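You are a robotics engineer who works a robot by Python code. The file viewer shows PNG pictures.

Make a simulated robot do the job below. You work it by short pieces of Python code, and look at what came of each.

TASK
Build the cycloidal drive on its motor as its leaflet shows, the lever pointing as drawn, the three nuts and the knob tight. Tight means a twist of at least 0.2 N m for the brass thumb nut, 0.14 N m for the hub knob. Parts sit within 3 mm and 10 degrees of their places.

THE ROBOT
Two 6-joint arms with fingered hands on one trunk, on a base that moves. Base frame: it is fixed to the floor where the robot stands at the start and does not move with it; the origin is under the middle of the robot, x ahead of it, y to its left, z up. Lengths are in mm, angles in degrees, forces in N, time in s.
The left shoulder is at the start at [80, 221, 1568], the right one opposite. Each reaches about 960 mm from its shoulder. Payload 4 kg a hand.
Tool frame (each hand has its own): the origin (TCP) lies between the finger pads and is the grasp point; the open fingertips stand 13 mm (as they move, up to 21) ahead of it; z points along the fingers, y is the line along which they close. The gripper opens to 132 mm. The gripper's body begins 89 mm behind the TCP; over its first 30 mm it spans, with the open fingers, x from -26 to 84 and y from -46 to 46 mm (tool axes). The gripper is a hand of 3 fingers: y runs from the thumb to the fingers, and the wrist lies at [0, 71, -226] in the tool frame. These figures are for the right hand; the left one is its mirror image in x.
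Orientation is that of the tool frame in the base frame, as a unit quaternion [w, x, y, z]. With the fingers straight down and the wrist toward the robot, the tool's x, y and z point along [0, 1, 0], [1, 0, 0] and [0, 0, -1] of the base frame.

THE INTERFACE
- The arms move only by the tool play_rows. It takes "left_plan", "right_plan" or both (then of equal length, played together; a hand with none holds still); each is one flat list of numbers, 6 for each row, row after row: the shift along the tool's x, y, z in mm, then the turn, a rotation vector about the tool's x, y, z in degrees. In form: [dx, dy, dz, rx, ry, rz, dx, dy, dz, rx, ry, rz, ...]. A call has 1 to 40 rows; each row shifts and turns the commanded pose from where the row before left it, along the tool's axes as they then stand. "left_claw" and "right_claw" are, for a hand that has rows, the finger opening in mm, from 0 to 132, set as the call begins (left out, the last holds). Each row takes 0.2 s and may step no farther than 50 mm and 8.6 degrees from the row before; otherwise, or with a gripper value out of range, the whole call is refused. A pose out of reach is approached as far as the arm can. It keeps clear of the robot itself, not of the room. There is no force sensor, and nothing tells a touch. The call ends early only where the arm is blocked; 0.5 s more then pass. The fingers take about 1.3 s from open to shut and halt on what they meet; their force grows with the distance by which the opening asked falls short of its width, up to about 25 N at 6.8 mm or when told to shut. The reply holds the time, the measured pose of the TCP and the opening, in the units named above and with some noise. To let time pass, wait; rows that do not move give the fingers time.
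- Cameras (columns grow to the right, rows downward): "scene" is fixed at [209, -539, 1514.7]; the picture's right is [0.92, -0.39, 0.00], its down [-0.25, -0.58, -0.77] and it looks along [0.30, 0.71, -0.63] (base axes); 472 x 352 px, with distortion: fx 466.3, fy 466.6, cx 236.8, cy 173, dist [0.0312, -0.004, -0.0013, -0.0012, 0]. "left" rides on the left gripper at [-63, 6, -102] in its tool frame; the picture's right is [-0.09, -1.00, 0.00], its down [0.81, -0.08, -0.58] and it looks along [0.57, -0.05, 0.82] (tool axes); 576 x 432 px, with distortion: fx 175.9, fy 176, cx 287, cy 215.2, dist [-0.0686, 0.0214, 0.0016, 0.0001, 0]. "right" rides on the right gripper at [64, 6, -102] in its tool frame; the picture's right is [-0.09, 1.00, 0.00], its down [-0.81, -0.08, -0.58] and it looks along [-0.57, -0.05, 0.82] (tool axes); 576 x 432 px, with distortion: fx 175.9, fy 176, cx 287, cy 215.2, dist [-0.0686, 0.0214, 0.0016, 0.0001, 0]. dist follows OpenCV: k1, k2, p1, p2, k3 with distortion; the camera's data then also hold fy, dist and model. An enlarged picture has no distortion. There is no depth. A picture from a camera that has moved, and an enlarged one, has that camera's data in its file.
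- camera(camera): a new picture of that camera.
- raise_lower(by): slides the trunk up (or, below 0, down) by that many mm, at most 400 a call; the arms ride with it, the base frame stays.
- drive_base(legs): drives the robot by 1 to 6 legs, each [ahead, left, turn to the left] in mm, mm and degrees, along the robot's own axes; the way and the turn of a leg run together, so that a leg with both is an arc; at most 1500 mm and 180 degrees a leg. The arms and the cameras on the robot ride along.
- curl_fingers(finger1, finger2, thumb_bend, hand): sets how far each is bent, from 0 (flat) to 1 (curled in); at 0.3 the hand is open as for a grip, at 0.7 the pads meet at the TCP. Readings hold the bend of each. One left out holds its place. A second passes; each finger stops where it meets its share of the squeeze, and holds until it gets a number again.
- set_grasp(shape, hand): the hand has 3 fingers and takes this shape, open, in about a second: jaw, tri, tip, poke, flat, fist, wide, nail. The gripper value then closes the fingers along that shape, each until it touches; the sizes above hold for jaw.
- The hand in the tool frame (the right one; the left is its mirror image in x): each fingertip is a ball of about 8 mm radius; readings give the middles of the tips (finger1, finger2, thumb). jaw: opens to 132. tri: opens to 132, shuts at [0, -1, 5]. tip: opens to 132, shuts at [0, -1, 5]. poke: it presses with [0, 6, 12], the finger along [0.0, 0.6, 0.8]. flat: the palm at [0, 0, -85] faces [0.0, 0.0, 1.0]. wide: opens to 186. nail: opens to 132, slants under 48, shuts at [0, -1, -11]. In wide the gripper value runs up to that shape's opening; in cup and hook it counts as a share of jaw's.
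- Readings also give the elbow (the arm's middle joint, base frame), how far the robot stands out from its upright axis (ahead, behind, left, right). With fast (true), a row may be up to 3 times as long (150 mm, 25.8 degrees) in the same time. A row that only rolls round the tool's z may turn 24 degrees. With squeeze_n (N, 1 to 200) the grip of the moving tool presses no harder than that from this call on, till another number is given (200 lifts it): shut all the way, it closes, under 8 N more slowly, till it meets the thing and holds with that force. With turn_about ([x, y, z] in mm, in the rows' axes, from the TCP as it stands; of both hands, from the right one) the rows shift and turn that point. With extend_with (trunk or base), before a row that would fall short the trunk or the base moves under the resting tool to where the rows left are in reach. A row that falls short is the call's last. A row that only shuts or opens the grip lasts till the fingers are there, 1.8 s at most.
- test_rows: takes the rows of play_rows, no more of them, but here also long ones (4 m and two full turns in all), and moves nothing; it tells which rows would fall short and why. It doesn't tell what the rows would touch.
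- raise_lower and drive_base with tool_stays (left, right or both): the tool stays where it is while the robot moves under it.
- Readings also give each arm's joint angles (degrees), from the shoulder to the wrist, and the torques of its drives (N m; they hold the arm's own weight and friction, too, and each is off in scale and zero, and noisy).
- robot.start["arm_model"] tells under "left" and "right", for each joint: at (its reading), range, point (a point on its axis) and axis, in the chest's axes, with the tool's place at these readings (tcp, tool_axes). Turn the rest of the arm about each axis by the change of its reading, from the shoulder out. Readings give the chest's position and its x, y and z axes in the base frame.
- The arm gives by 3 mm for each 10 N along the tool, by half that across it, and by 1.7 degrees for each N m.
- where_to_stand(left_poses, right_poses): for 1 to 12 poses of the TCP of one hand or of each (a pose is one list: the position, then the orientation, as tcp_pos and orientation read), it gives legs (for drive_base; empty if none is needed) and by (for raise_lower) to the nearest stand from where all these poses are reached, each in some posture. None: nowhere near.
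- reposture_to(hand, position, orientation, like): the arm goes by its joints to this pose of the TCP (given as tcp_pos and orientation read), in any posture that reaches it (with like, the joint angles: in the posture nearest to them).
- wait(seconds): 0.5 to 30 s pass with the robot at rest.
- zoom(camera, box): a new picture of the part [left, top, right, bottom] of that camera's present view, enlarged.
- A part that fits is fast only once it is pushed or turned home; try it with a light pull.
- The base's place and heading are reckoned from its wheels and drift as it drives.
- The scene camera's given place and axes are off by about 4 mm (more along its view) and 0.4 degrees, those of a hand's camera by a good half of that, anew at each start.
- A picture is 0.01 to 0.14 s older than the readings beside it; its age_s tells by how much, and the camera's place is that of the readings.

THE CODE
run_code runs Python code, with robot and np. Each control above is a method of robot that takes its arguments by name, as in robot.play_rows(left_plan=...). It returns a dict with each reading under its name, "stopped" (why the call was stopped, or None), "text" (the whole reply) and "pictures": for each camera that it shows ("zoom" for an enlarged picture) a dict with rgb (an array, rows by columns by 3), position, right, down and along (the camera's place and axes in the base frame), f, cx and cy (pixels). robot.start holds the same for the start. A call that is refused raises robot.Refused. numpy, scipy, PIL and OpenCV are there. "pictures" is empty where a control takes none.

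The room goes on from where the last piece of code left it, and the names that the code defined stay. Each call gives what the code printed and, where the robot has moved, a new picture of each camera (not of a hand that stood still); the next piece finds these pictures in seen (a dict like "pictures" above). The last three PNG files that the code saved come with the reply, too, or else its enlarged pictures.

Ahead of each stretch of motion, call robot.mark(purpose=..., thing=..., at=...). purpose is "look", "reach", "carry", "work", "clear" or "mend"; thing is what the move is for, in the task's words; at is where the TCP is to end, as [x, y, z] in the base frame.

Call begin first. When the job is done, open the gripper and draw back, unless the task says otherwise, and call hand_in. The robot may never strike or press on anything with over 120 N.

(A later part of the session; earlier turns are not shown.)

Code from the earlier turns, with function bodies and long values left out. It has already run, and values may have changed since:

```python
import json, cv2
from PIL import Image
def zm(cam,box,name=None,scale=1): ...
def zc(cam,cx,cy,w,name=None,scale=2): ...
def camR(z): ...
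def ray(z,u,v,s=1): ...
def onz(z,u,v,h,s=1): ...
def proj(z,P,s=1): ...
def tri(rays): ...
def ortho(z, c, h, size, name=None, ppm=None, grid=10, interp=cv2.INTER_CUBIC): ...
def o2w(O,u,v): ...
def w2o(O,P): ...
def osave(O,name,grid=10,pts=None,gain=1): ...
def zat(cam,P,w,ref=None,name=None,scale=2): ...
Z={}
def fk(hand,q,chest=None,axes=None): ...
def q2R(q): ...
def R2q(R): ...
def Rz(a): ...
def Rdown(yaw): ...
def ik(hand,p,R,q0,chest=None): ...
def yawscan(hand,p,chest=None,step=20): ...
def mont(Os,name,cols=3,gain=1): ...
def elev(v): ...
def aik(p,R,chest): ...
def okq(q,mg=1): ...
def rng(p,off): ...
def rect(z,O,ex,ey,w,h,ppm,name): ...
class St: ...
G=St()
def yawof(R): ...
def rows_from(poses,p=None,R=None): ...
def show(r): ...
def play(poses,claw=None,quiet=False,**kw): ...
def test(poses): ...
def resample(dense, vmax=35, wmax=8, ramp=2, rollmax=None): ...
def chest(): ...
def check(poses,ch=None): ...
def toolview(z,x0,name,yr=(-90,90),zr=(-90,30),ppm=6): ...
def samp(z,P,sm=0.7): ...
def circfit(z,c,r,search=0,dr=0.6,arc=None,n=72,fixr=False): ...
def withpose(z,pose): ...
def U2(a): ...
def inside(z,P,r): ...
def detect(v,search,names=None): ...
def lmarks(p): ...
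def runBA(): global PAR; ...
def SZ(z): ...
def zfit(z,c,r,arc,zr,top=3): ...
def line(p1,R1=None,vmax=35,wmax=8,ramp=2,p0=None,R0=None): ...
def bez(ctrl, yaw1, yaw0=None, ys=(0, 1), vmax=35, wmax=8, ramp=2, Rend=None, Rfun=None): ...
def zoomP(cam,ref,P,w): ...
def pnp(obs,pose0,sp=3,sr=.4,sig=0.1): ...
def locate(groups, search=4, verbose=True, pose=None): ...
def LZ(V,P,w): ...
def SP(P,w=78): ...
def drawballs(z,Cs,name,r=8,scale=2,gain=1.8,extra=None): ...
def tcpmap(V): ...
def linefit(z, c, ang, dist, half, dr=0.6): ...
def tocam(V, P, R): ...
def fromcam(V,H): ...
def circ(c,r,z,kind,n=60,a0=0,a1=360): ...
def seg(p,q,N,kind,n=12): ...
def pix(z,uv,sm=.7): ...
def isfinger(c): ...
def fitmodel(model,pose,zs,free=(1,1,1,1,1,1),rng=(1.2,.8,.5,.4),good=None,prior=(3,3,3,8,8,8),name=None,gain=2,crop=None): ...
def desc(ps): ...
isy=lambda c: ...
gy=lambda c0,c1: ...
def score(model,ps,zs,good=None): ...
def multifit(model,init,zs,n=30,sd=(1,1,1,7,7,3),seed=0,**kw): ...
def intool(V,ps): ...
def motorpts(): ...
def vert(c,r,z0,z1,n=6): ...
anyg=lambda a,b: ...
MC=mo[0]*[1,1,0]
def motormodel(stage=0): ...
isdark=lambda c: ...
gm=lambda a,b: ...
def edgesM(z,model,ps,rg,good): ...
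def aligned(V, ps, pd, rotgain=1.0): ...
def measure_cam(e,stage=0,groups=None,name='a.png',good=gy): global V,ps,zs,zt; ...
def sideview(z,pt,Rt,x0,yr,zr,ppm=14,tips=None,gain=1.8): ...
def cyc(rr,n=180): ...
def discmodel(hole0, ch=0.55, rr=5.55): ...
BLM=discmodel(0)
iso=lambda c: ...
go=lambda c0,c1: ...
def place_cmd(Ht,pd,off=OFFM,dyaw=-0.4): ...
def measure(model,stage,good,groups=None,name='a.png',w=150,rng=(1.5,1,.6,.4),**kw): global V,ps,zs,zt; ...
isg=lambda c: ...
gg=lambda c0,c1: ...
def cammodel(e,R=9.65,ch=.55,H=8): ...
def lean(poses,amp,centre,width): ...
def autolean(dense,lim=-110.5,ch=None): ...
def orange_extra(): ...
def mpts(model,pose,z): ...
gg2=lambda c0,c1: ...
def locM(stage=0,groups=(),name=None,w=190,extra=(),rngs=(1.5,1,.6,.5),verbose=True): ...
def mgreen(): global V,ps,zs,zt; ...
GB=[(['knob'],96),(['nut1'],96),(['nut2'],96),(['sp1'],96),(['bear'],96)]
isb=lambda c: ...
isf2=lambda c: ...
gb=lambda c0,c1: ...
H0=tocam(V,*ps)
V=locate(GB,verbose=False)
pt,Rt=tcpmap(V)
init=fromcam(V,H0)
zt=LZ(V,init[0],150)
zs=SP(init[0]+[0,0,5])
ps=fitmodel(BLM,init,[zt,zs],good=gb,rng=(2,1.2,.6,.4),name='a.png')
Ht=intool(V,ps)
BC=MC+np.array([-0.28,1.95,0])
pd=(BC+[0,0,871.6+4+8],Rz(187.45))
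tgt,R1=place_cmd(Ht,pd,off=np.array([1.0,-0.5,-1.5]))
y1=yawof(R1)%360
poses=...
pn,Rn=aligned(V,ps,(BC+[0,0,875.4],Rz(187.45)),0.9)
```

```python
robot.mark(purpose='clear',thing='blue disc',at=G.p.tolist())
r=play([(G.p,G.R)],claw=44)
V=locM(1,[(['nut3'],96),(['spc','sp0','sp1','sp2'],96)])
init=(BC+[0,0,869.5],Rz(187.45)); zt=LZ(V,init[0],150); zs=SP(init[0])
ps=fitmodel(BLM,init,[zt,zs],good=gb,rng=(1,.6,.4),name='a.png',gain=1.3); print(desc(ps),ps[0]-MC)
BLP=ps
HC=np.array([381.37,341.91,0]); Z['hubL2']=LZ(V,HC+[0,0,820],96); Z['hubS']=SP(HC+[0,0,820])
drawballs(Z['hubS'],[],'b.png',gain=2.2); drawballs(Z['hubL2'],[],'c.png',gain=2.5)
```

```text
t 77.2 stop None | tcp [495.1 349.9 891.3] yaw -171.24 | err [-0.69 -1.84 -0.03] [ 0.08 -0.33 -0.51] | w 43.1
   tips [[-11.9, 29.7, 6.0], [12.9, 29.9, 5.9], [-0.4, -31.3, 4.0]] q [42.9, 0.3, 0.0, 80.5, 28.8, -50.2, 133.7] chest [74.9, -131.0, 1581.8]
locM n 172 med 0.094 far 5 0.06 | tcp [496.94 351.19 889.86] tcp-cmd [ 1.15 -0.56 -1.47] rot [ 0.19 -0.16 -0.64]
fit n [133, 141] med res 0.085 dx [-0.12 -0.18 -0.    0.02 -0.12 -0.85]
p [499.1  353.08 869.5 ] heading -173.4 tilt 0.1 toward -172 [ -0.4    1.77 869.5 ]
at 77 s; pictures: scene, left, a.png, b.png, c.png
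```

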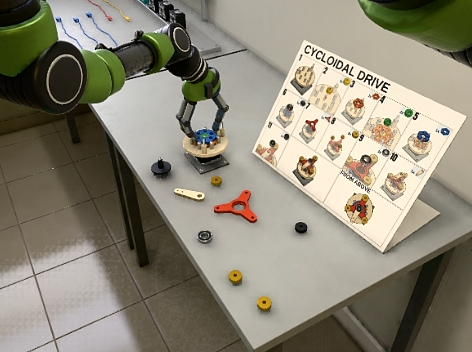

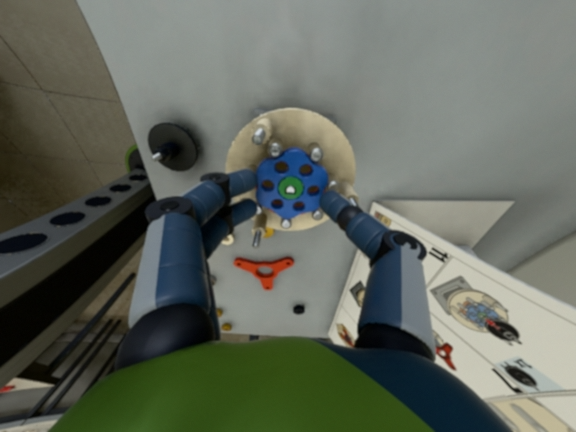

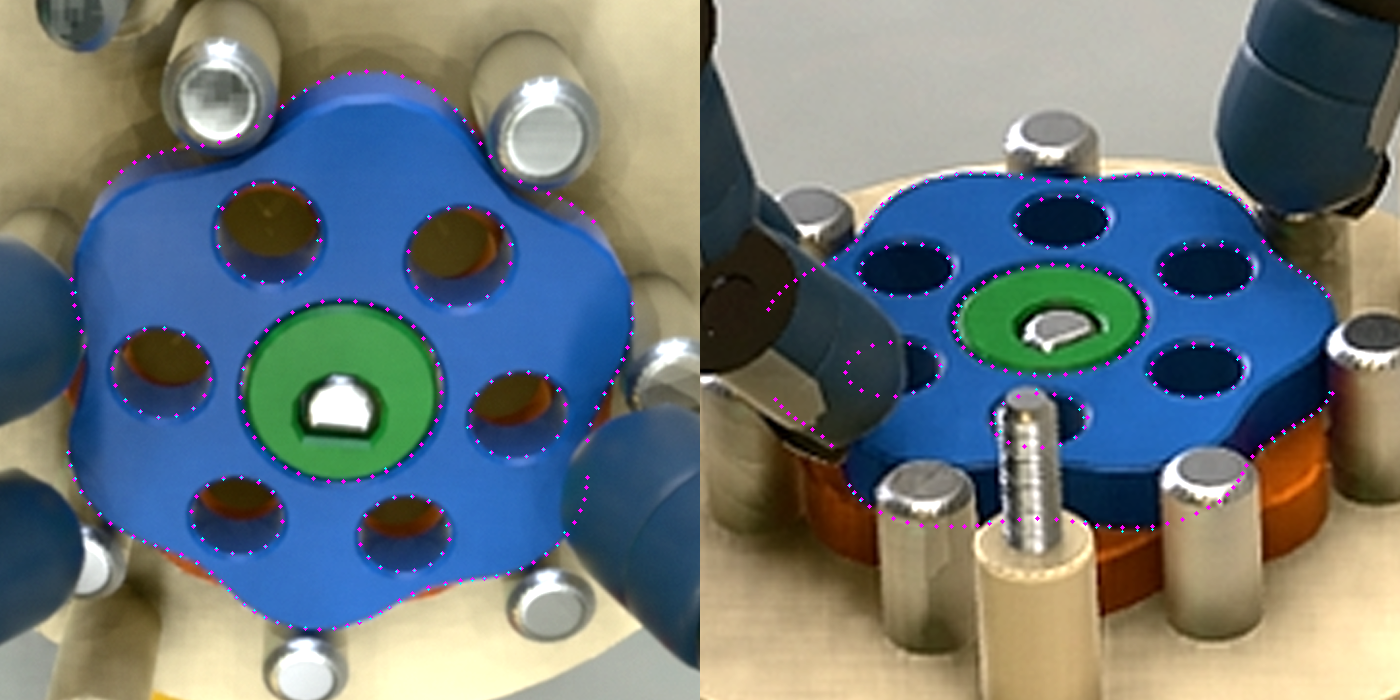

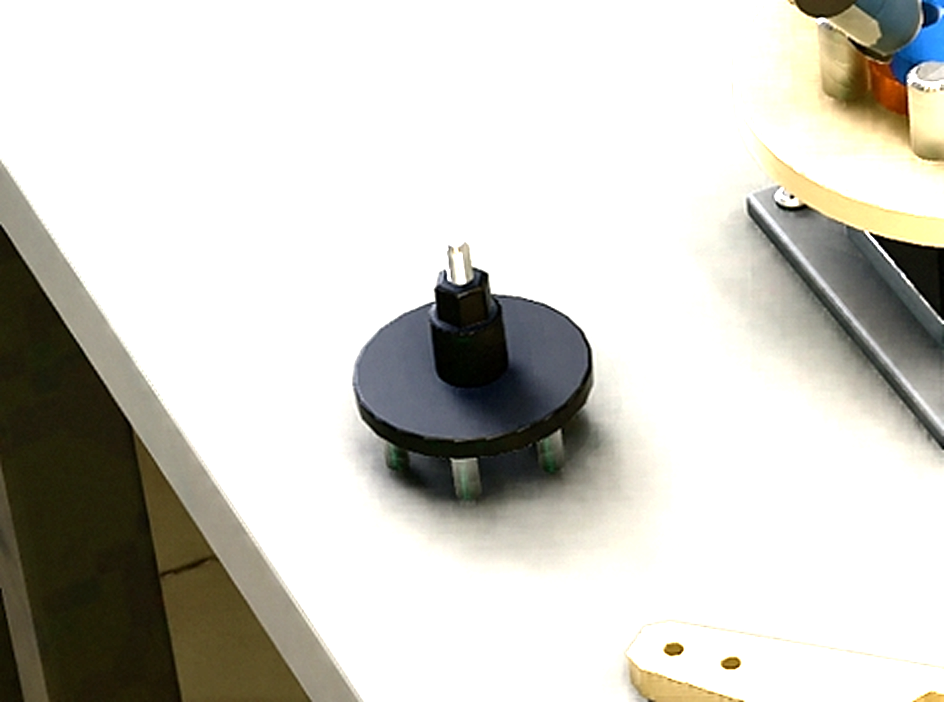

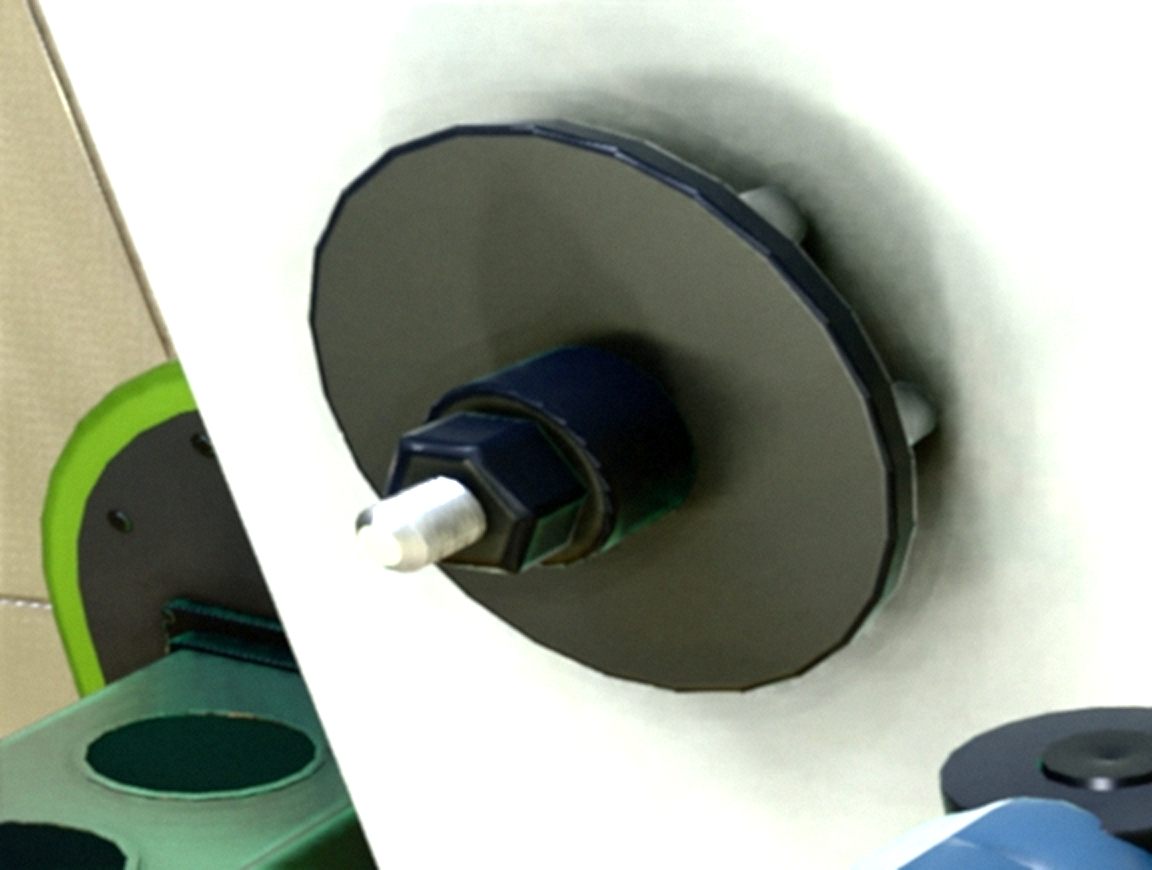

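```python
HV=[Z['hubS'],Z['hubL'],Z['hubL2']]
print('stud top',tri([ray(Z['hubS'],458,247,2),ray(Z['hubL'],861,501,2),ray(Z['hubL2'],380,545,2)]))
for h in(816,817,818,819):
    print(h,[ (lambda f:(f[0][:2].round(2),round(f[1],2)) if f else None)(circfit(z,HC+[0,0,h],23.6,dr=1.0)) for z in HV])
Os=[]
for h in(838,):
    for z in HV: O=ortho(z,HC,h,24,ppm=19);O['gain']=3.5;Os.append(O)
for z in HV: O=ortho(z,HC,797.7,60,ppm=7.6);O['gain']=2.2;Os.append(O)
mont(Os,'a.png')
# side view of the hub from the scene camera
z=Z['hubS'];v=(HC-z['position'])*[1,1,0];v/=np.linalg.norm(v);rt=np.array([v[1],-v[0],0])
im=rect(z,HC-rt*30+[0,0,855],rt,np.array([0,0,-1]),60,75,12,None);im=np.clip(im*3.0,0,255).astype(np.uint8)
for h in range(785,855,5): cv2.line(im,(0,(855-h)*12),(720,(855-h)*12),(255,0,255),1);cv2.putText(im,str(h),(2,(855-h)*12-2),0,.4,(0,0,255),1)
for x in range(0,61,5): cv2.line(im,(x*12,0),(x*12,900),(255,0,255) if x==30 else (120,60,120),1)
Image.fromarray(im).save('b.png'); d=HC+[0,0,820]-z['position']; print('slope',-d[2]/np.hypot(*d[:2]),np.degrees(np.arctan2(v[1],v[0])))
```

```text
stud top (array([381.13, 341.69, 846.82]), [0.51, 0.37, 0.17])
816 [(array([381.4 , 342.67]), np.float64(23.54)), (array([381.22, 341.81]), np.float64(23.75)), (array([381.11, 341.89]), np.float64(23.73))]
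817 [(array([381.19, 341.35]), np.float64(23.53)), (array([381.45, 341.66]), np.float64(23.39)), (array([381.45, 342.19]), np.float64(23.4))]
818 [(array([380.95, 340.14]), np.float64(23.45)), (array([382.01, 341.4 ]), np.float64(23.26)), (array([382.03, 342.56]), np.float64(23.26))]
819 [(array([380.68, 338.97]), np.float64(23.44)), (array([382.57, 341.13]), np.float64(23.13)), (array([382.6 , 342.98]), np.float64(23.12))]
slope 0.7687827846937278 79.04082420570973
at 77 s; pictures: a.png, b.png
```

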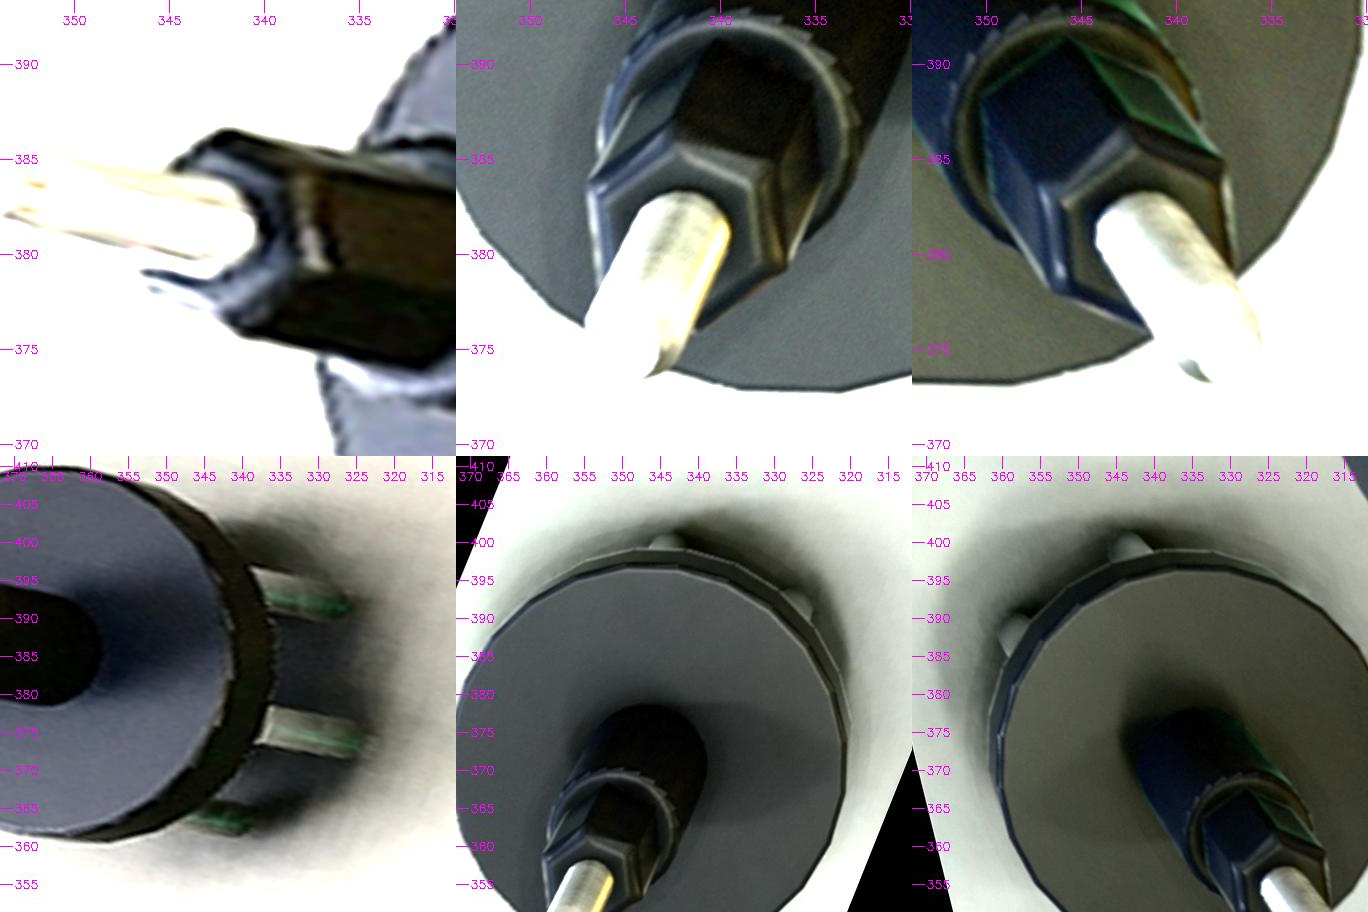

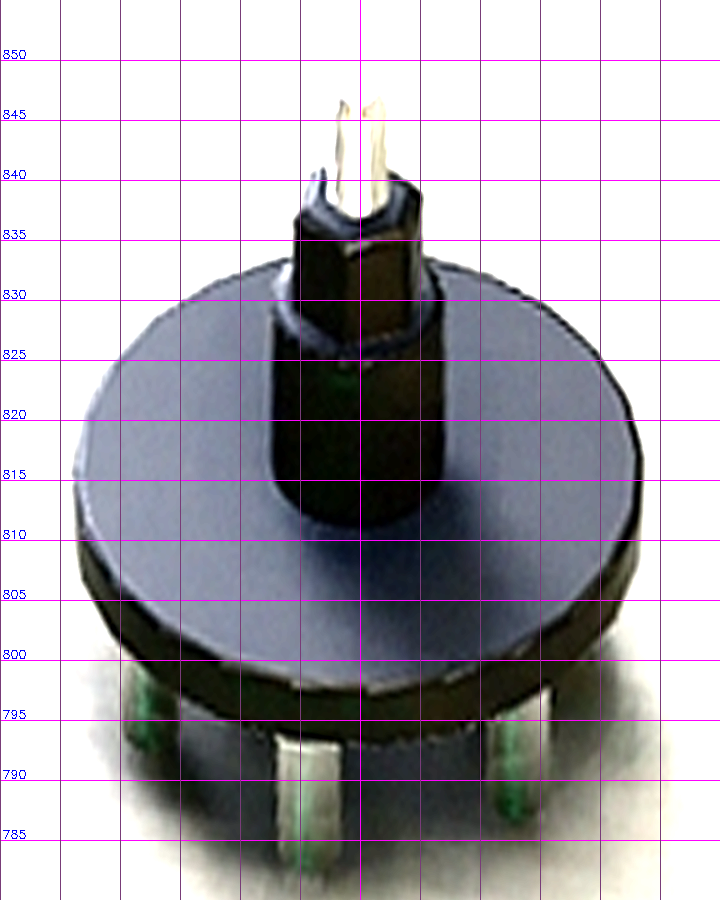

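```python
def hubmodel():  # origin on the axis at the plate's top; +x through a pin
    m=[circ((0,0),23.45,-.45,'back',96),circ((0,0),23.45,-4.55,'front',96),vert((0,0),7.25,2,13,8),vert((0,0),2.45,24,29,5),circ((0,0),7.25,0,'front',24)]
    return m
def hubpins(z,ps):
    m=[]
    for k in range(6):
        c=18*U2(60*k); v=(z['position']-(ps[0]+ps[1]@c)); h=v[:2]/np.linalg.norm(v[:2]); sl=v[2]/np.linalg.norm(v[:2]); cw=(ps[1]@c)[:2]
        b=cw@h; L=-b+np.sqrt(b*b-18**2+25**2); z0=-5-L*sl
        if z0>-16: m.append(vert(c,2.5,-17.5,z0,8))
    return m
hp=(np.r_[381.2,341.9,816.7],Rz(5.3))
zS=dict(Z['hubS']); zS['mdl']=hubmodel()+hubpins(zS,hp); zS['gain']=2
hp=fitmodel(hubmodel(),hp,[zS,Z['hubL'],Z['hubL2']],good=anyg,free=(1,1,1,0,0,1),rng=(.6,.5,.4),name='a.png',gain=2); print(desc(hp))
YH=187.0
pg=np.r_[(hp[0]-Rdown(YH)@[-1.0,-1.0,0])[:2],843]-np.array([1.0,-0.5,-1.5])
poses=bez([G.p+[0,0,40],G.p+[-10,0,50],pg+[10,0,85],pg+[0,0,45],pg],YH,yaw0=yawof(G.R)%360,vmax=28,ramp=2); print(check(poses))
for p,R in poses: print(p)
```

```text
fit n [154, 101, 90] med res 0.172 dx [ 0.16 -0.04  0.18  0.    0.    0.24]
p [381.36 341.86 816.88] heading 5.5 tilt 0.0 toward 0
9 rows; q min [ 43. -11.   0.  82.  27. -58. 111.] max [ 57.   1.   0.  94.  39. -51. 136.] jump 5.0
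True
[495.48 351.73 900.36]
[489.92 351.33 917.28]
[465.75 349.17 927.29]
[439.1  346.63 923.81]
[414.38 344.27 913.15]
[394.06 342.4  895.53]
[382.25 341.41 871.39]
[379.71 341.25 853.53]
[379.49 341.24 844.5 ]
at 77 s; pictures: none, as the robot has not moved
```

```python
robot.mark(purpose='reach',thing='output hub',at=[381,342,829])
r=play(poses)
def locT(groups,extra_edges=None,search=4):
    return locate(groups,search,verbose=True)
V=locate([(['lv1','lv2'],96),(['nut3'],96),(['spc','sp0','sp1','sp2'],110),(['bear'],96),(['knob'],96)])
pt,Rt=tcpmap(V); print(pt,yawof(Rt),'tcp-cmd',pt-G.p,'hub in tool',Rt.T@(hp[0]-pt))
zt=LZ(V,hp[0]+[0,0,5],150); zs=SP(hp[0])
p2=fitmodel(hubmodel(),hp,[zt],good=gg2,free=(1,1,0,0,0,0),rng=(1.5,.8,.5),name='a.png',gain=2); print(desc(p2),intool(V,p2)[0])
```

```text
t 79.5 stop None | tcp [379.8 339.1 842.3] yaw -173.35 | err [ 0.31 -2.14 -2.2 ] [-0.07 -0.25 -0.35] | w 43.7
   tips [[-11.9, 29.7, 6.0], [12.3, 29.7, 5.1], [-0.4, -31.3, 4.0]] q [57.3, -10.0, 0.0, 82.3, 39.7, -51.5, 109.9] chest [74.4, -131.3, 1581.8]
corr [ 0.45 -0.21  1.17  0.31 -0.21 -0.22] resid {'sp1': 0.04, 'sp2': 0.09, 'spc': 0.02, 'nut3': 0.02, 'lv1': 0.03, 'lv2': 0.0}
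cam in commanded tool frame [-60.61   5.8  -99.17] [ 0.25 -0.06  0.48]
[379.72 339.73 841.13] -173.47673426575503 tcp-cmd [ 0.23 -1.52 -3.37] hub in tool [-1.9  -1.77 24.26]
fit n [85] med res 0.112 dx [-0.26 -0.11  0.    0.    0.    0.  ]
p [381.1  341.75 816.88] heading 5.5 tilt 0.0 toward 0 [-1.83 -1.5  24.26]
at 79 s; pictures: scene, left, a.png
```

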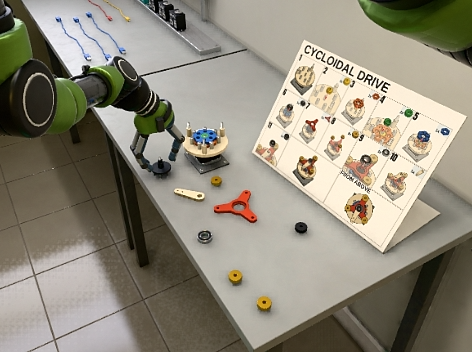

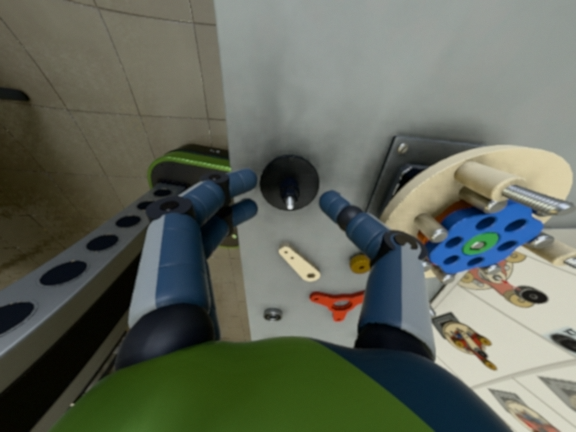

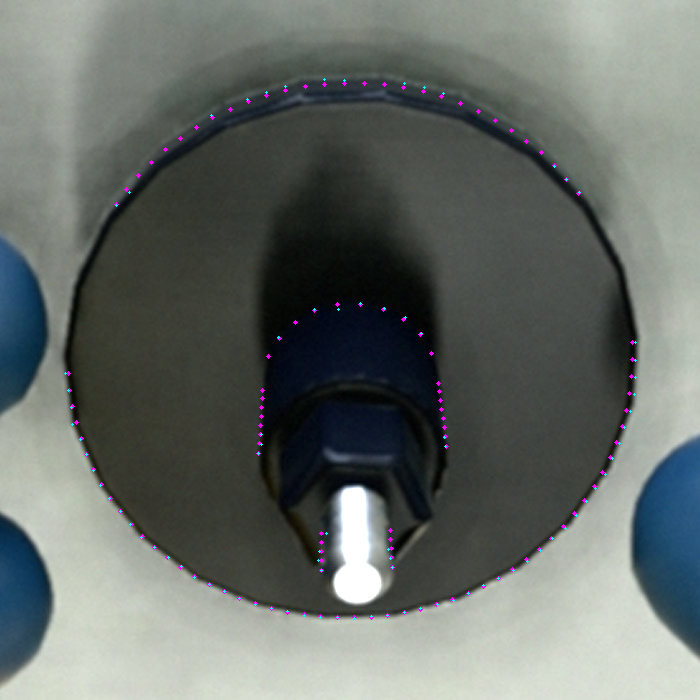

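```python
want=np.r_[(p2[0]-Rt@[-1.2,-1.0,0])[:2],828.2]; d=want-pt; print(d)
r=play(line(G.p+d,vmax=5,ramp=1),quiet=True)
GH=[(['lv1','lv2'],96),(['nut3'],96),(['spc','sp0','sp1','sp2'],110),(['bear'],96)]
V=locate(GH,verbose=False); pt,Rt=tcpmap(V); print(pt,'tcp-cmd',pt-G.p,'hub in tool',Rt.T@(p2[0]-pt))
zs=SP(hp[0]); drawballs(zs,pt+np.array(G.last['left_fingertips'])@Rt.T,'c.png',gain=1.4)
assert pt[2]<829.3
r=play([(G.p,G.R)],claw=0,squeeze_n=12)
V=locate(GH,verbose=False); pt,Rt=tcpmap(V); print(pt,'tcp-cmd',pt-G.p)
zt=LZ(V,hp[0]+[0,0,5],150); zs=SP(hp[0]); zs['mdl']=hubmodel()+hubpins(zs,hp); zs['gain']=2
ps=fitmodel(hubmodel(),hp,[zt,zs],good=gg2,rng=(1.5,.8,.5),name='a.png',gain=2); print(desc(ps),intool(V,ps)[0])
```

```text
[  0.53   0.72 -12.93]
[380.78 342.07 828.83] tcp-cmd [ 0.75  0.11 -2.74] hub in tool [ 0.37 -0.23 11.95]
t 81.8 stop None | tcp [379.8 340.5 830. ] yaw -173.27 | err [-0.22 -1.46 -1.57] [-0.07 -0.25 -0.27] | w 33.8
   tips [[-11.8, 24.2, 5.0], [11.4, 22.9, 4.8], [0.4, -22.5, 3.0]] q [57.3, -8.9, 0.0, 79.2, 40.8, -50.0, 108.1] chest [74.6, -131.2, 1584.2]
[380.55 342.51 830.87] tcp-cmd [ 0.53  0.55 -0.7 ]
fit n [45, 115] med res 0.080 dx [ 0.61 -0.32 -0.11  1.27 -0.13  0.11]
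p [381.97 341.54 816.77] heading 5.7 tilt 1.3 toward -96 [ 1.16 -1.25 14.1 ]
at 82 s; pictures: scene, left, c.png, a.png
```

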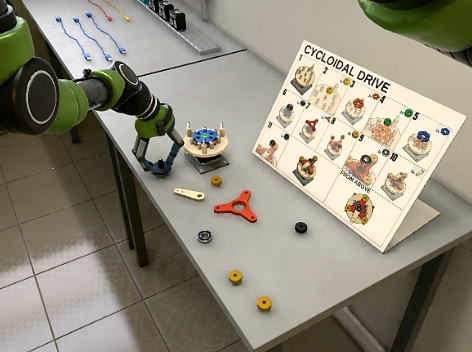

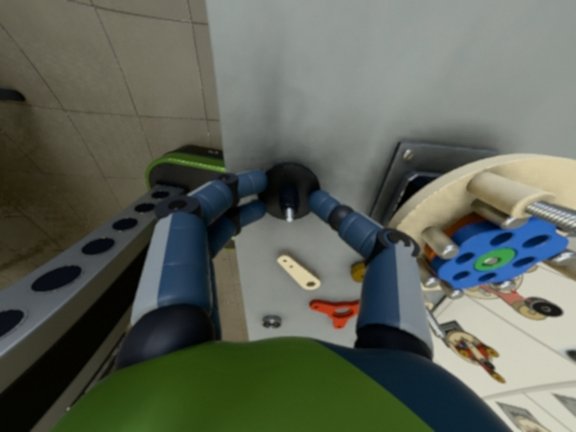

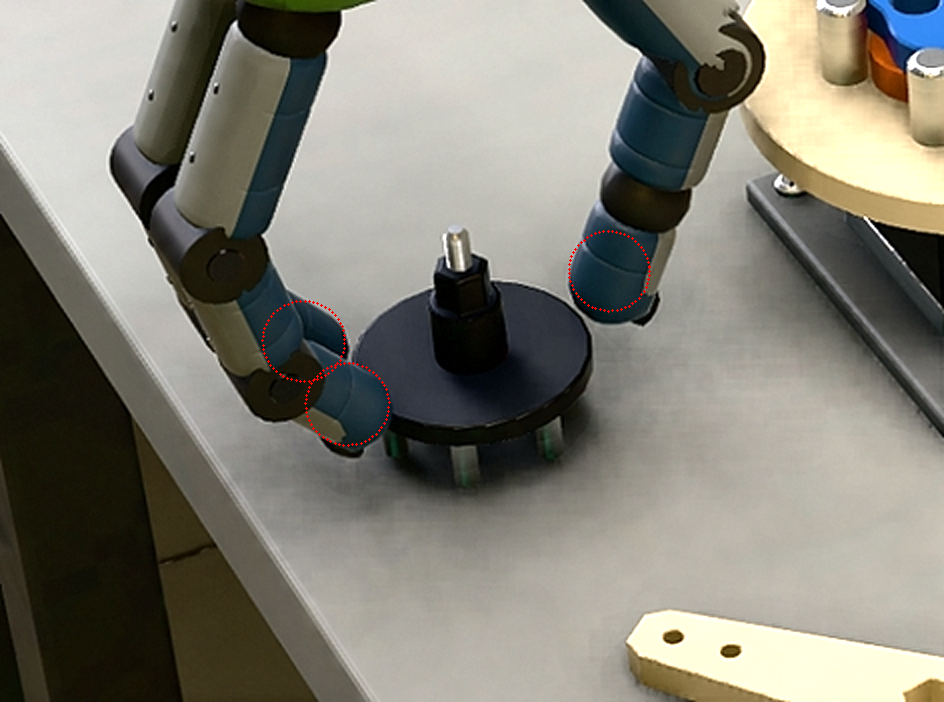

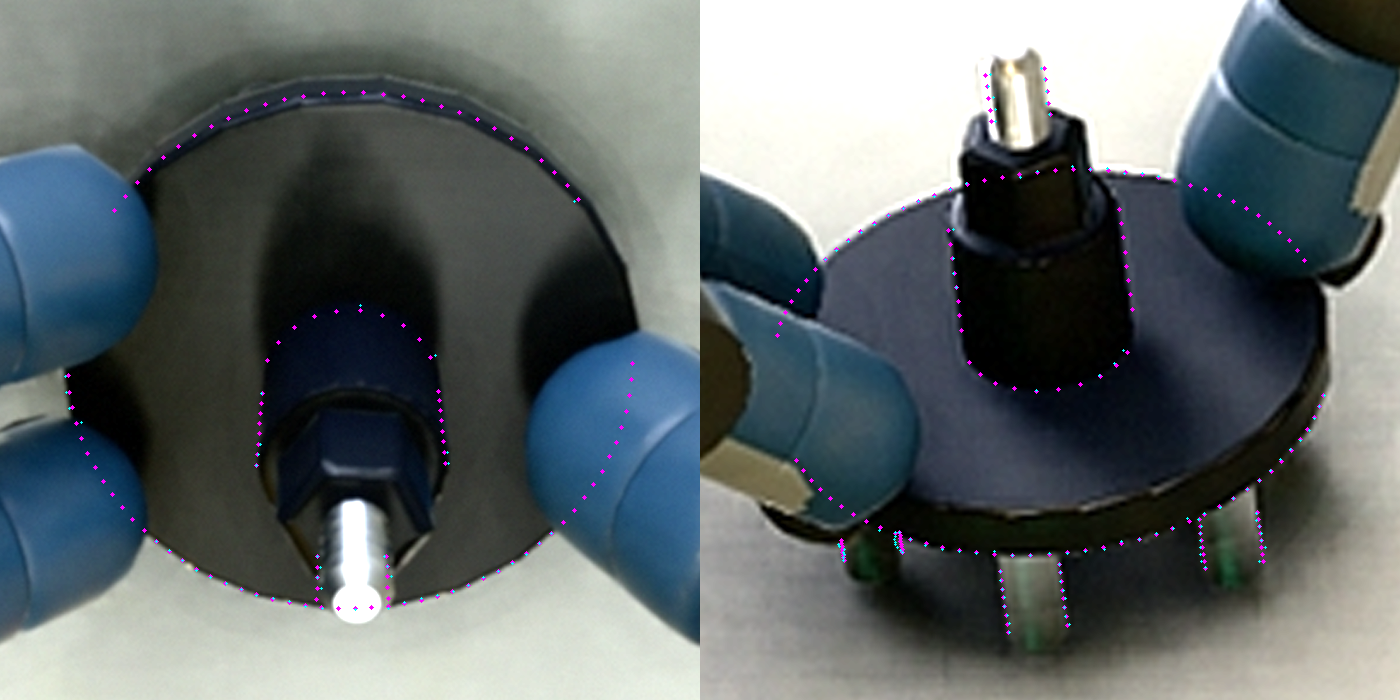

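```python
isf3=lambda c:isfinger(c)&(c[...,2]>38)
gh=lambda a,b:~(isf3(a)|isf3(b))
ps=fitmodel(hubmodel(),hp,[zt,zs],good=gh,rng=(1.2,.8,.5)); print(desc(ps),intool(V,ps)[0])
H0=tocam(V,*ps)
robot.mark(purpose='carry',thing='output hub',at=[499.4,351.5,889])
r=play([(G.p+[0,0,d],G.R) for d in(0.8,1.6,2.5,4,8,14,20)])
V=locate(GH,verbose=False); pt,Rt=tcpmap(V); print(pt,'tcp-cmd',pt-G.p)
init=fromcam(V,H0); zt=LZ(V,init[0]+[0,0,5],150); zs=SP(init[0]); zs['mdl']=hubmodel()+hubpins(zs,init); zs['gain']=2
ps=fitmodel(hubmodel(),init,[zt,zs],good=gh,rng=(1.5,.8,.5),name='a.png',gain=2); print(desc(ps),intool(V,ps)[0])
```

```text
fit n [76, 137] med res 0.085 dx [ 0.62 -0.3  -0.13  1.22 -0.1   0.15]
p [381.98 341.56 816.75] heading 5.7 tilt 1.2 toward -94 [ 1.14 -1.26 14.12]
t 83.6 stop None | tcp [381.3 339.6 849.2] yaw -173.35 | err [ 1.28 -2.36 -2.37] [-0.07 -0.25 -0.35] | w 32.3
   tips [[-11.8, 24.2, 5.0], [11.4, 22.9, 4.8], [0.4, -22.5, 3.0]] q [57.2, -10.2, 0.0, 83.8, 39.1, -52.5, 111.0] chest [75.0, -130.8, 1584.2]
[381.31 341.06 848.51] tcp-cmd [ 1.29 -0.89 -3.06]
fit n [86, 138] med res 0.145 dx [-0.24  0.83  0.52 -1.15  0.11  0.59]
p [382.51 340.92 834.91] heading 6.3 tilt 0.1 toward 127 [ 0.29 -1.11 13.6 ]
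at 84 s; pictures: scene, left, a.png
```

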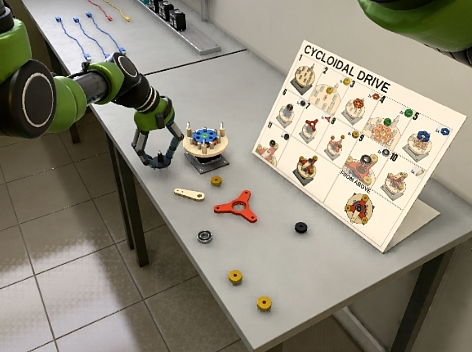

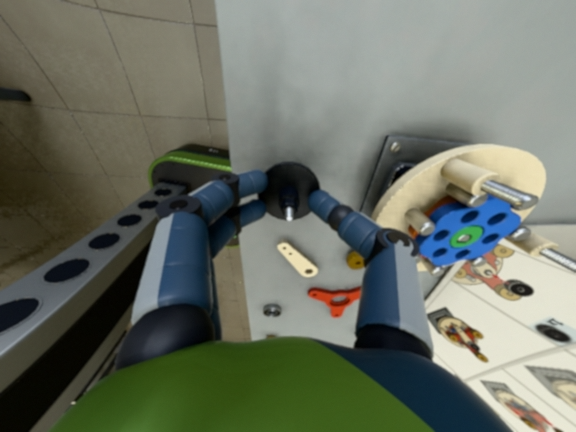

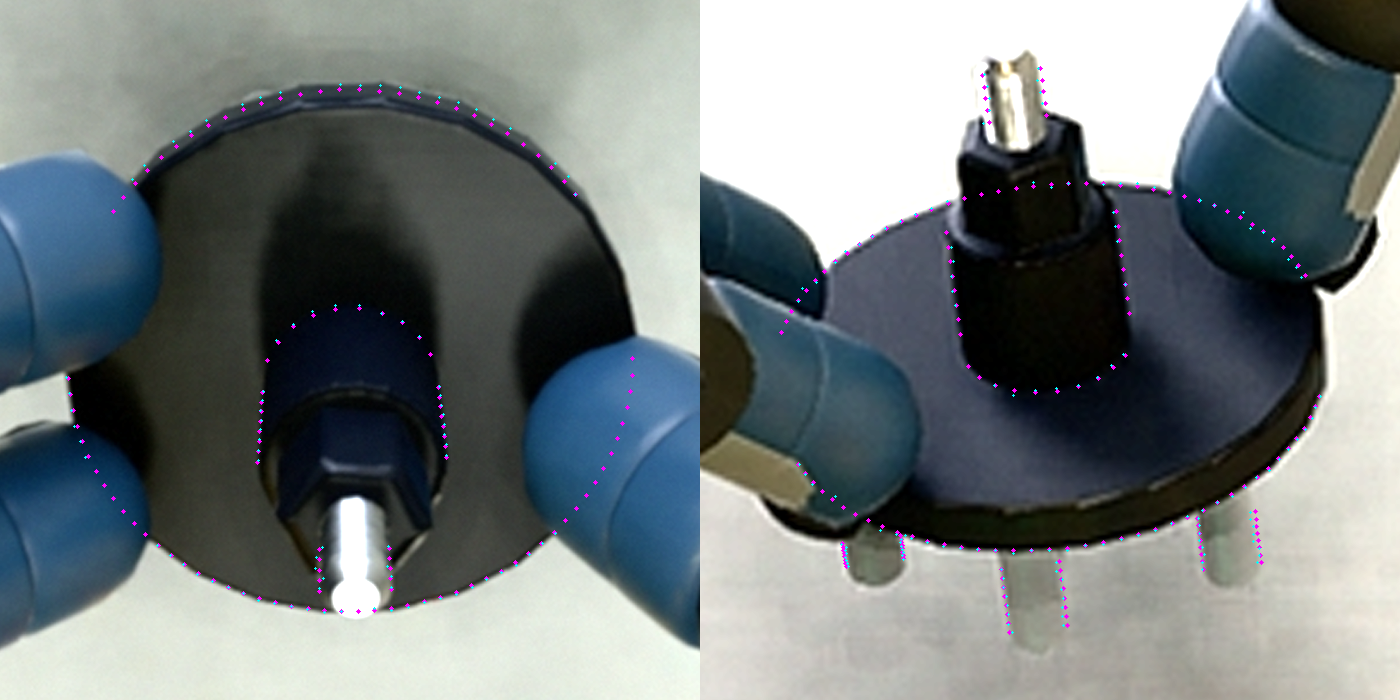

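```python
HELD=tocam(V,*ps); Ht=intool(V,ps)
HT=MC+np.array([-0.12,0.17,0])
pd=(HT+[0,0,869.5+3.5+19.5],Rz(7.0))
tgt,R1=place_cmd(Ht,pd,off=np.array([1.4,-0.4,-1.4]),dyaw=-0.5); y1=yawof(R1)%360; print(tgt,y1,R1[:,2])
poses=bez([G.p+[0,0,60],G.p+[10,1,85],tgt+[-40,-3,18],tgt+[0,0,22],tgt+[0,0,4]],y1,yaw0=yawof(G.R)%360,vmax=24,ramp=2,Rend=R1)+[(tgt+[0,0,1.5],R1),(tgt,R1)]; print(check(poses))
for p,R in poses: print(p)
assert all(p[2]>906 or np.linalg.norm((p-tgt)[:2])>85 for p,R in poses)
r=play(poses)
def mhub(rng=(1.0,.6,.5),name='a.png'):
    global V,ps,zt,zs
    V=locM(1,[(['nut3'],96),(['spc','sp0','sp1','sp2'],96)])
    init=fromcam(V,HELD); zt=LZ(V,init[0]+[0,0,5],130); zs=SP(init[0]); zs['mdl']=hubmodel()+hubpins(zs,init); zs['gain']=1.6
    ps=fitmodel(hubmodel(),init,[zt,zs],good=gh2,rng=rng,name=name,gain=2); print(desc(ps),'in tool',intool(V,ps)[0]); print('pin ends centre',ps[0]-19.5*ps[1][:,2]-HT)
gh2=lambda a,b:~((isf3(a)&~isb(a))|(isf3(b)&~isb(b)))
mhub()
```

```text
[496.78 352.   907.5 ] 187.69268001959725 [ 0.  0. -1.]
12 rows; q min [ 42. -12.   0.  83.  27. -59. 113.] max [ 57.   0.   0.  95.  38. -52. 135.] jump 4.0
True
[380.09 341.97 858.79]
[380.87 342.04 873.22]
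[385.33 342.46 894.37]
[397.42 343.56 912.04]
[416.48 345.26 921.9 ]
[437.71 347.11 925.67]
[459.3  348.95 925.99]
[480.72 350.72 923.38]
[493.88 351.78 917.86]
[496.78 352.   911.5 ]
[496.78 352.   909.  ]
[496.78 352.   907.5 ]
t 86.3 stop None | tcp [498.6 350.  904.6] yaw -172.78 | err [ 1.82 -2.   -2.9 ] [-0.34  0.12 -0.47] | w 32.3
   tips [[-11.8, 24.2, 5.0], [11.4, 22.9, 4.8], [0.4, -22.5, 3.0]] q [42.6, -0.4, 0.0, 83.9, 28.2, -52.5, 133.6] chest [76.1, -130.8, 1584.2]
locM n 164 med 0.094 far 5 0.08 | tcp [498.46 350.59 905.53] tcp-cmd [ 1.68 -1.41 -1.97] rot [-0.16  0.03 -0.69]
fit n [93, 127] med res 0.124 dx [ 0.04 -0.34 -0.33  0.22 -0.04 -0.88]
p [499.68 350.09 891.6 ] heading 5.9 tilt 0.1 toward -92 in tool [ 0.63 -1.11 13.94]
pin ends centre [  0.31  -1.37 872.1 ]
at 86 s; pictures: scene, left, a.png
```

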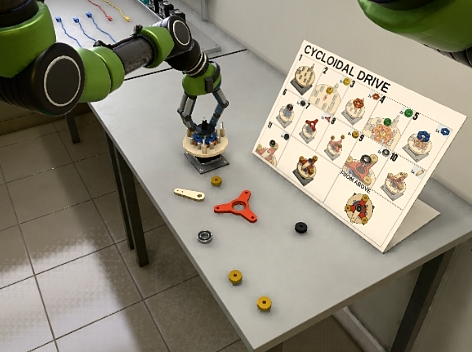

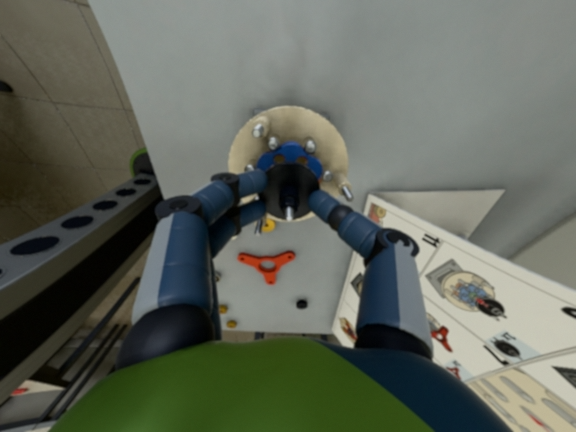

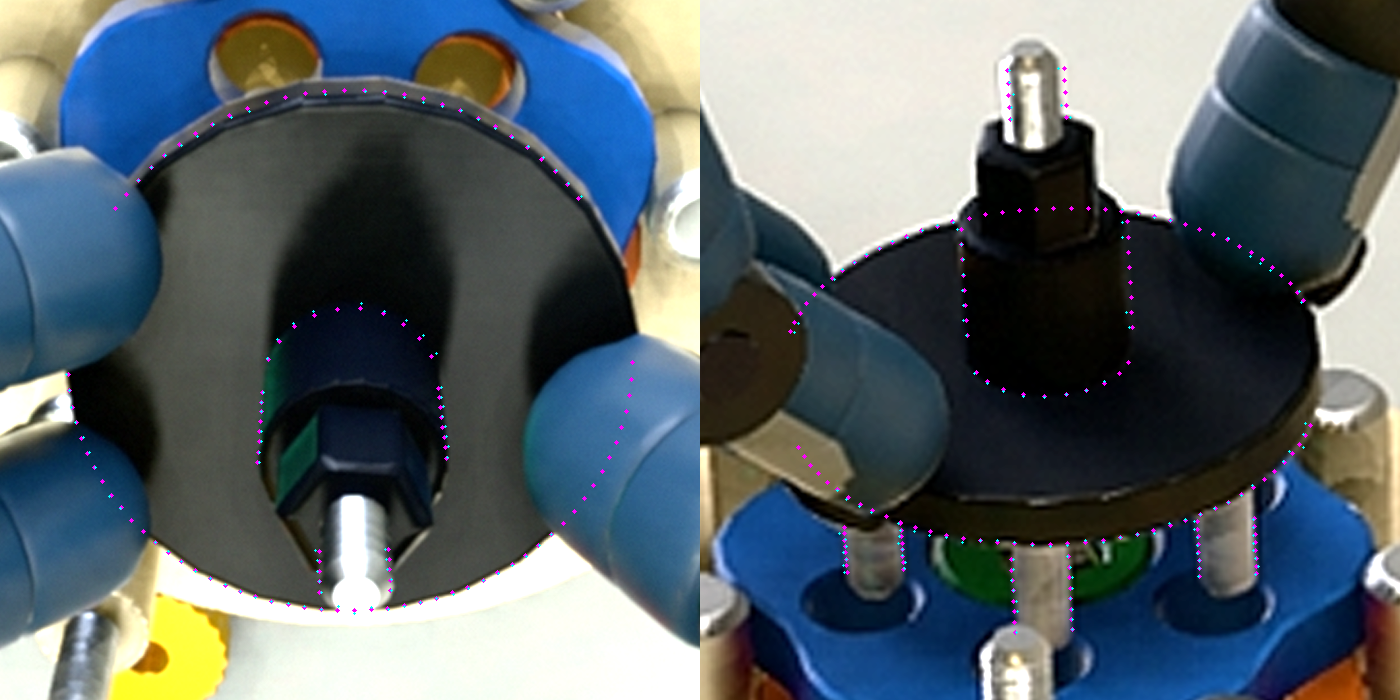

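```python
def hubmodel(R=23.85):
    return [circ((0,0),R,-.45,'back',96),circ((0,0),R,-4.55,'front',96),vert((0,0),7.3,2,13,8),vert((0,0),2.45,24,29,5),circ((0,0),7.3,0,'front',24),circ((0,0),2.45,29.3,'back',16)]
zS=dict(Z['hubS']); zS['mdl']=hubmodel()+hubpins(zS,hp); zS['gain']=2
print(desc(fitmodel(hubmodel(),hp,[zS,Z['hubL'],Z['hubL2']],good=anyg,rng=(.6,.5,.4),name='b.png',gain=2)))
zs['mdl']=hubmodel()+hubpins(zs,ps)
ps=multifit(hubmodel(),ps,[zt,zs],n=10,sd=(.3,.4,.3,.7,.7,1),good=gh2,rng=(.8,.6,.5),name='a.png',gain=2); print(desc(ps),'in tool',intool(V,ps)[0]); print('pin ends centre',ps[0]-19.5*ps[1][:,2]-HT)
```

```text
fit n [160, 115, 113] med res 0.118 dx [-0.1   0.04 -0.26  0.13 -0.23  0.17]
p [381.27 341.9  816.62] heading 5.7 tilt 0.3 toward -151
62.7 p [499.69 350.49 891.28] heading 6.1 tilt 0.7 toward 99
62.3 p [499.66 350.55 891.28] heading 6.2 tilt 0.8 toward 101
62.1 p [499.66 350.55 891.3 ] heading 6.1 tilt 0.8 toward 110
62.0 p [499.66 350.56 891.3 ] heading 6.0 tilt 0.8 toward 116
fit n [96, 143] med res 0.107 dx [-0.02  0.04  0.   -0.04 -0.1  -0.08]
p [499.67 350.53 891.28] heading 6.0 tilt 0.7 toward 107 in tool [ 0.18 -1.14 14.25]
pin ends centre [  0.36  -1.19 871.79]
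at 86 s; pictures: a.png
```

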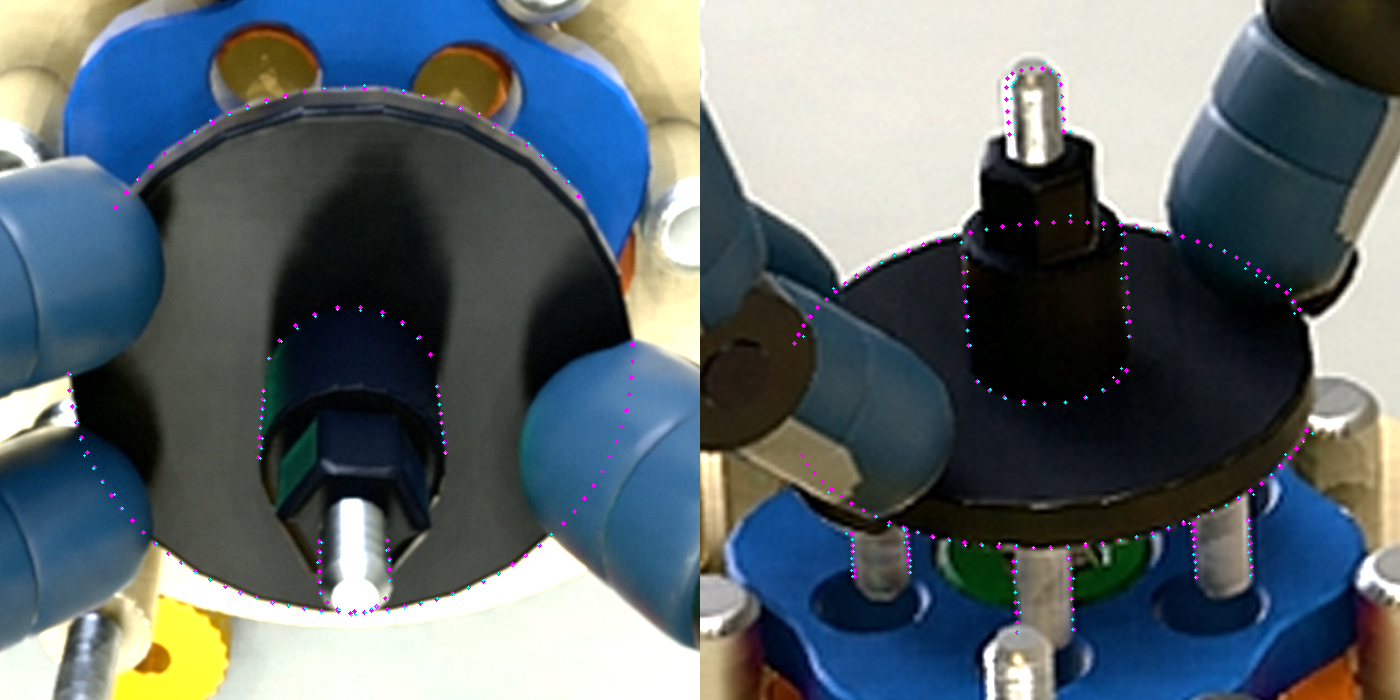

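```python
HELD=tocam(V,*ps)
pn,Rn=aligned(V,ps,(HT+[0,0,863.7+19.5],Rz(7.0)),0.9); print(pn-G.p)
r=play([(pn+[0,0,d],Rn) for d in(7.5,6.3,5,3.5,2,1,0)])
mhub(rng=(.6,.5,.4))
```

```text
[-0.24  0.77 -8.08]
t 87.9 stop None | tcp [498.5 352.3 896.8] yaw -171.72 | err [ 1.96 -0.47 -2.62] [-0.19  0.14 -0.31] | w 32.3
   tips [[-11.8, 24.2, 5.0], [11.4, 22.9, 4.8], [0.4, -22.5, 3.0]] q [42.1, -0.1, 0.0, 82.2, 27.1, -50.2, 134.5] chest [76.3, -130.6, 1584.2]
locM n 173 med 0.086 far 5 0.08 | tcp [499.26 352.99 897.11] tcp-cmd [ 2.71  0.22 -2.31] rot [-0.09  0.1  -0.41]
fit n [86, 129] med res 0.109 dx [ 0.    0.12  0.17 -0.05  0.03 -0.23]
p [500.4  353.25 883.03] heading 6.9 tilt 0.1 toward 34 in tool [ 0.06 -1.16 14.08]
pin ends centre [  0.99   1.76 863.53]
at 88 s; pictures: scene, left, a.png
```

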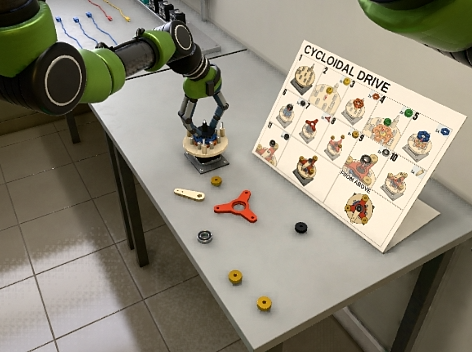

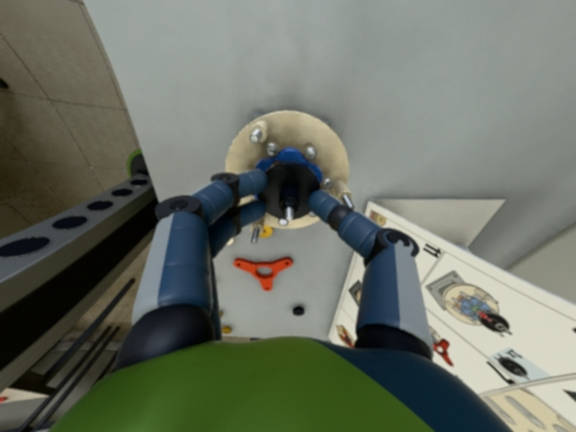

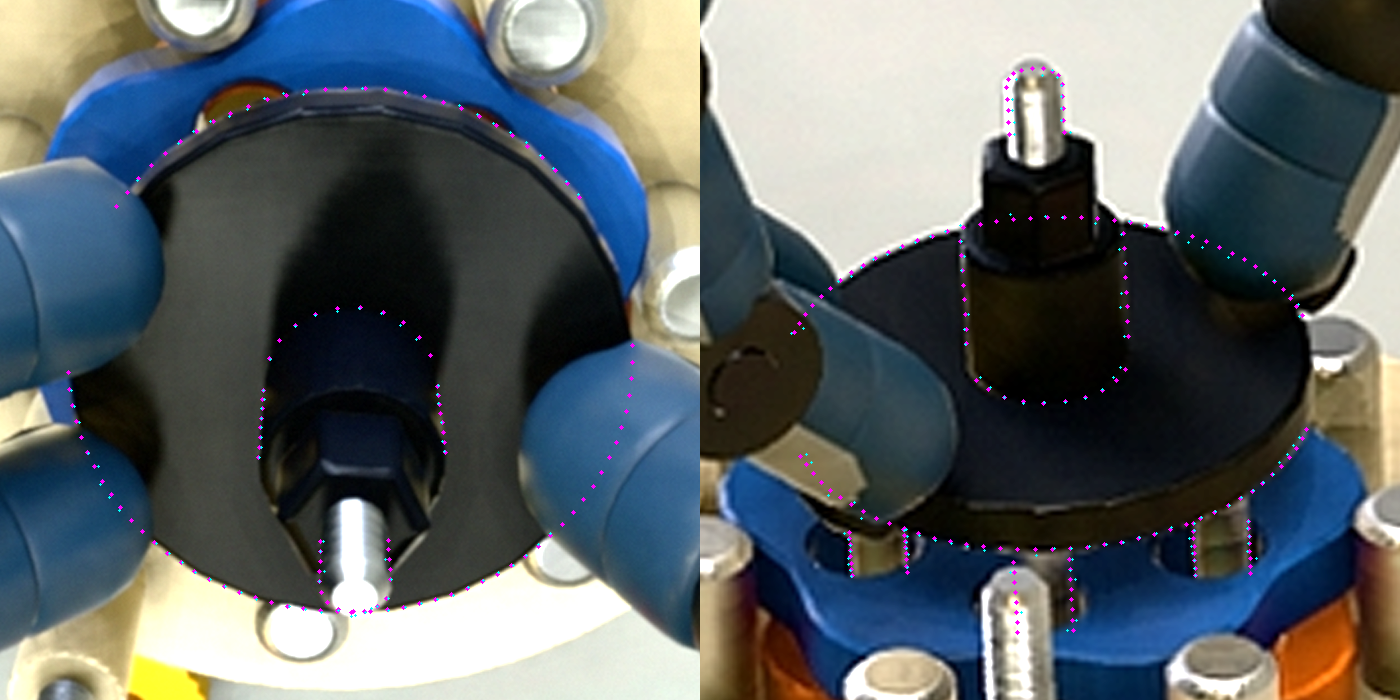

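```python
pn=G.p+[-0.95,-1.55,-1.0]
r=play([(pn+[0,0,.5],G.R),(pn,G.R)],quiet=True)
mhub(rng=(.6,.5,.4))
```

```text
locM n 181 med 0.090 far 5 0.08 | tcp [498.27 350.88 895.61] tcp-cmd [ 2.67 -0.34 -2.81] rot [-0.09  0.11 -0.39]
fit n [77, 114] med res 0.100 dx [ 0.03 -0.02  0.13  0.12 -0.    0.52]
p [499.44 351.01 881.48] heading 7.7 tilt 0.1 toward -69 in tool [ 0.21 -1.18 14.12]
pin ends centre [  0.05  -0.43 861.98]
at 89 s; pictures: scene, a.png
```

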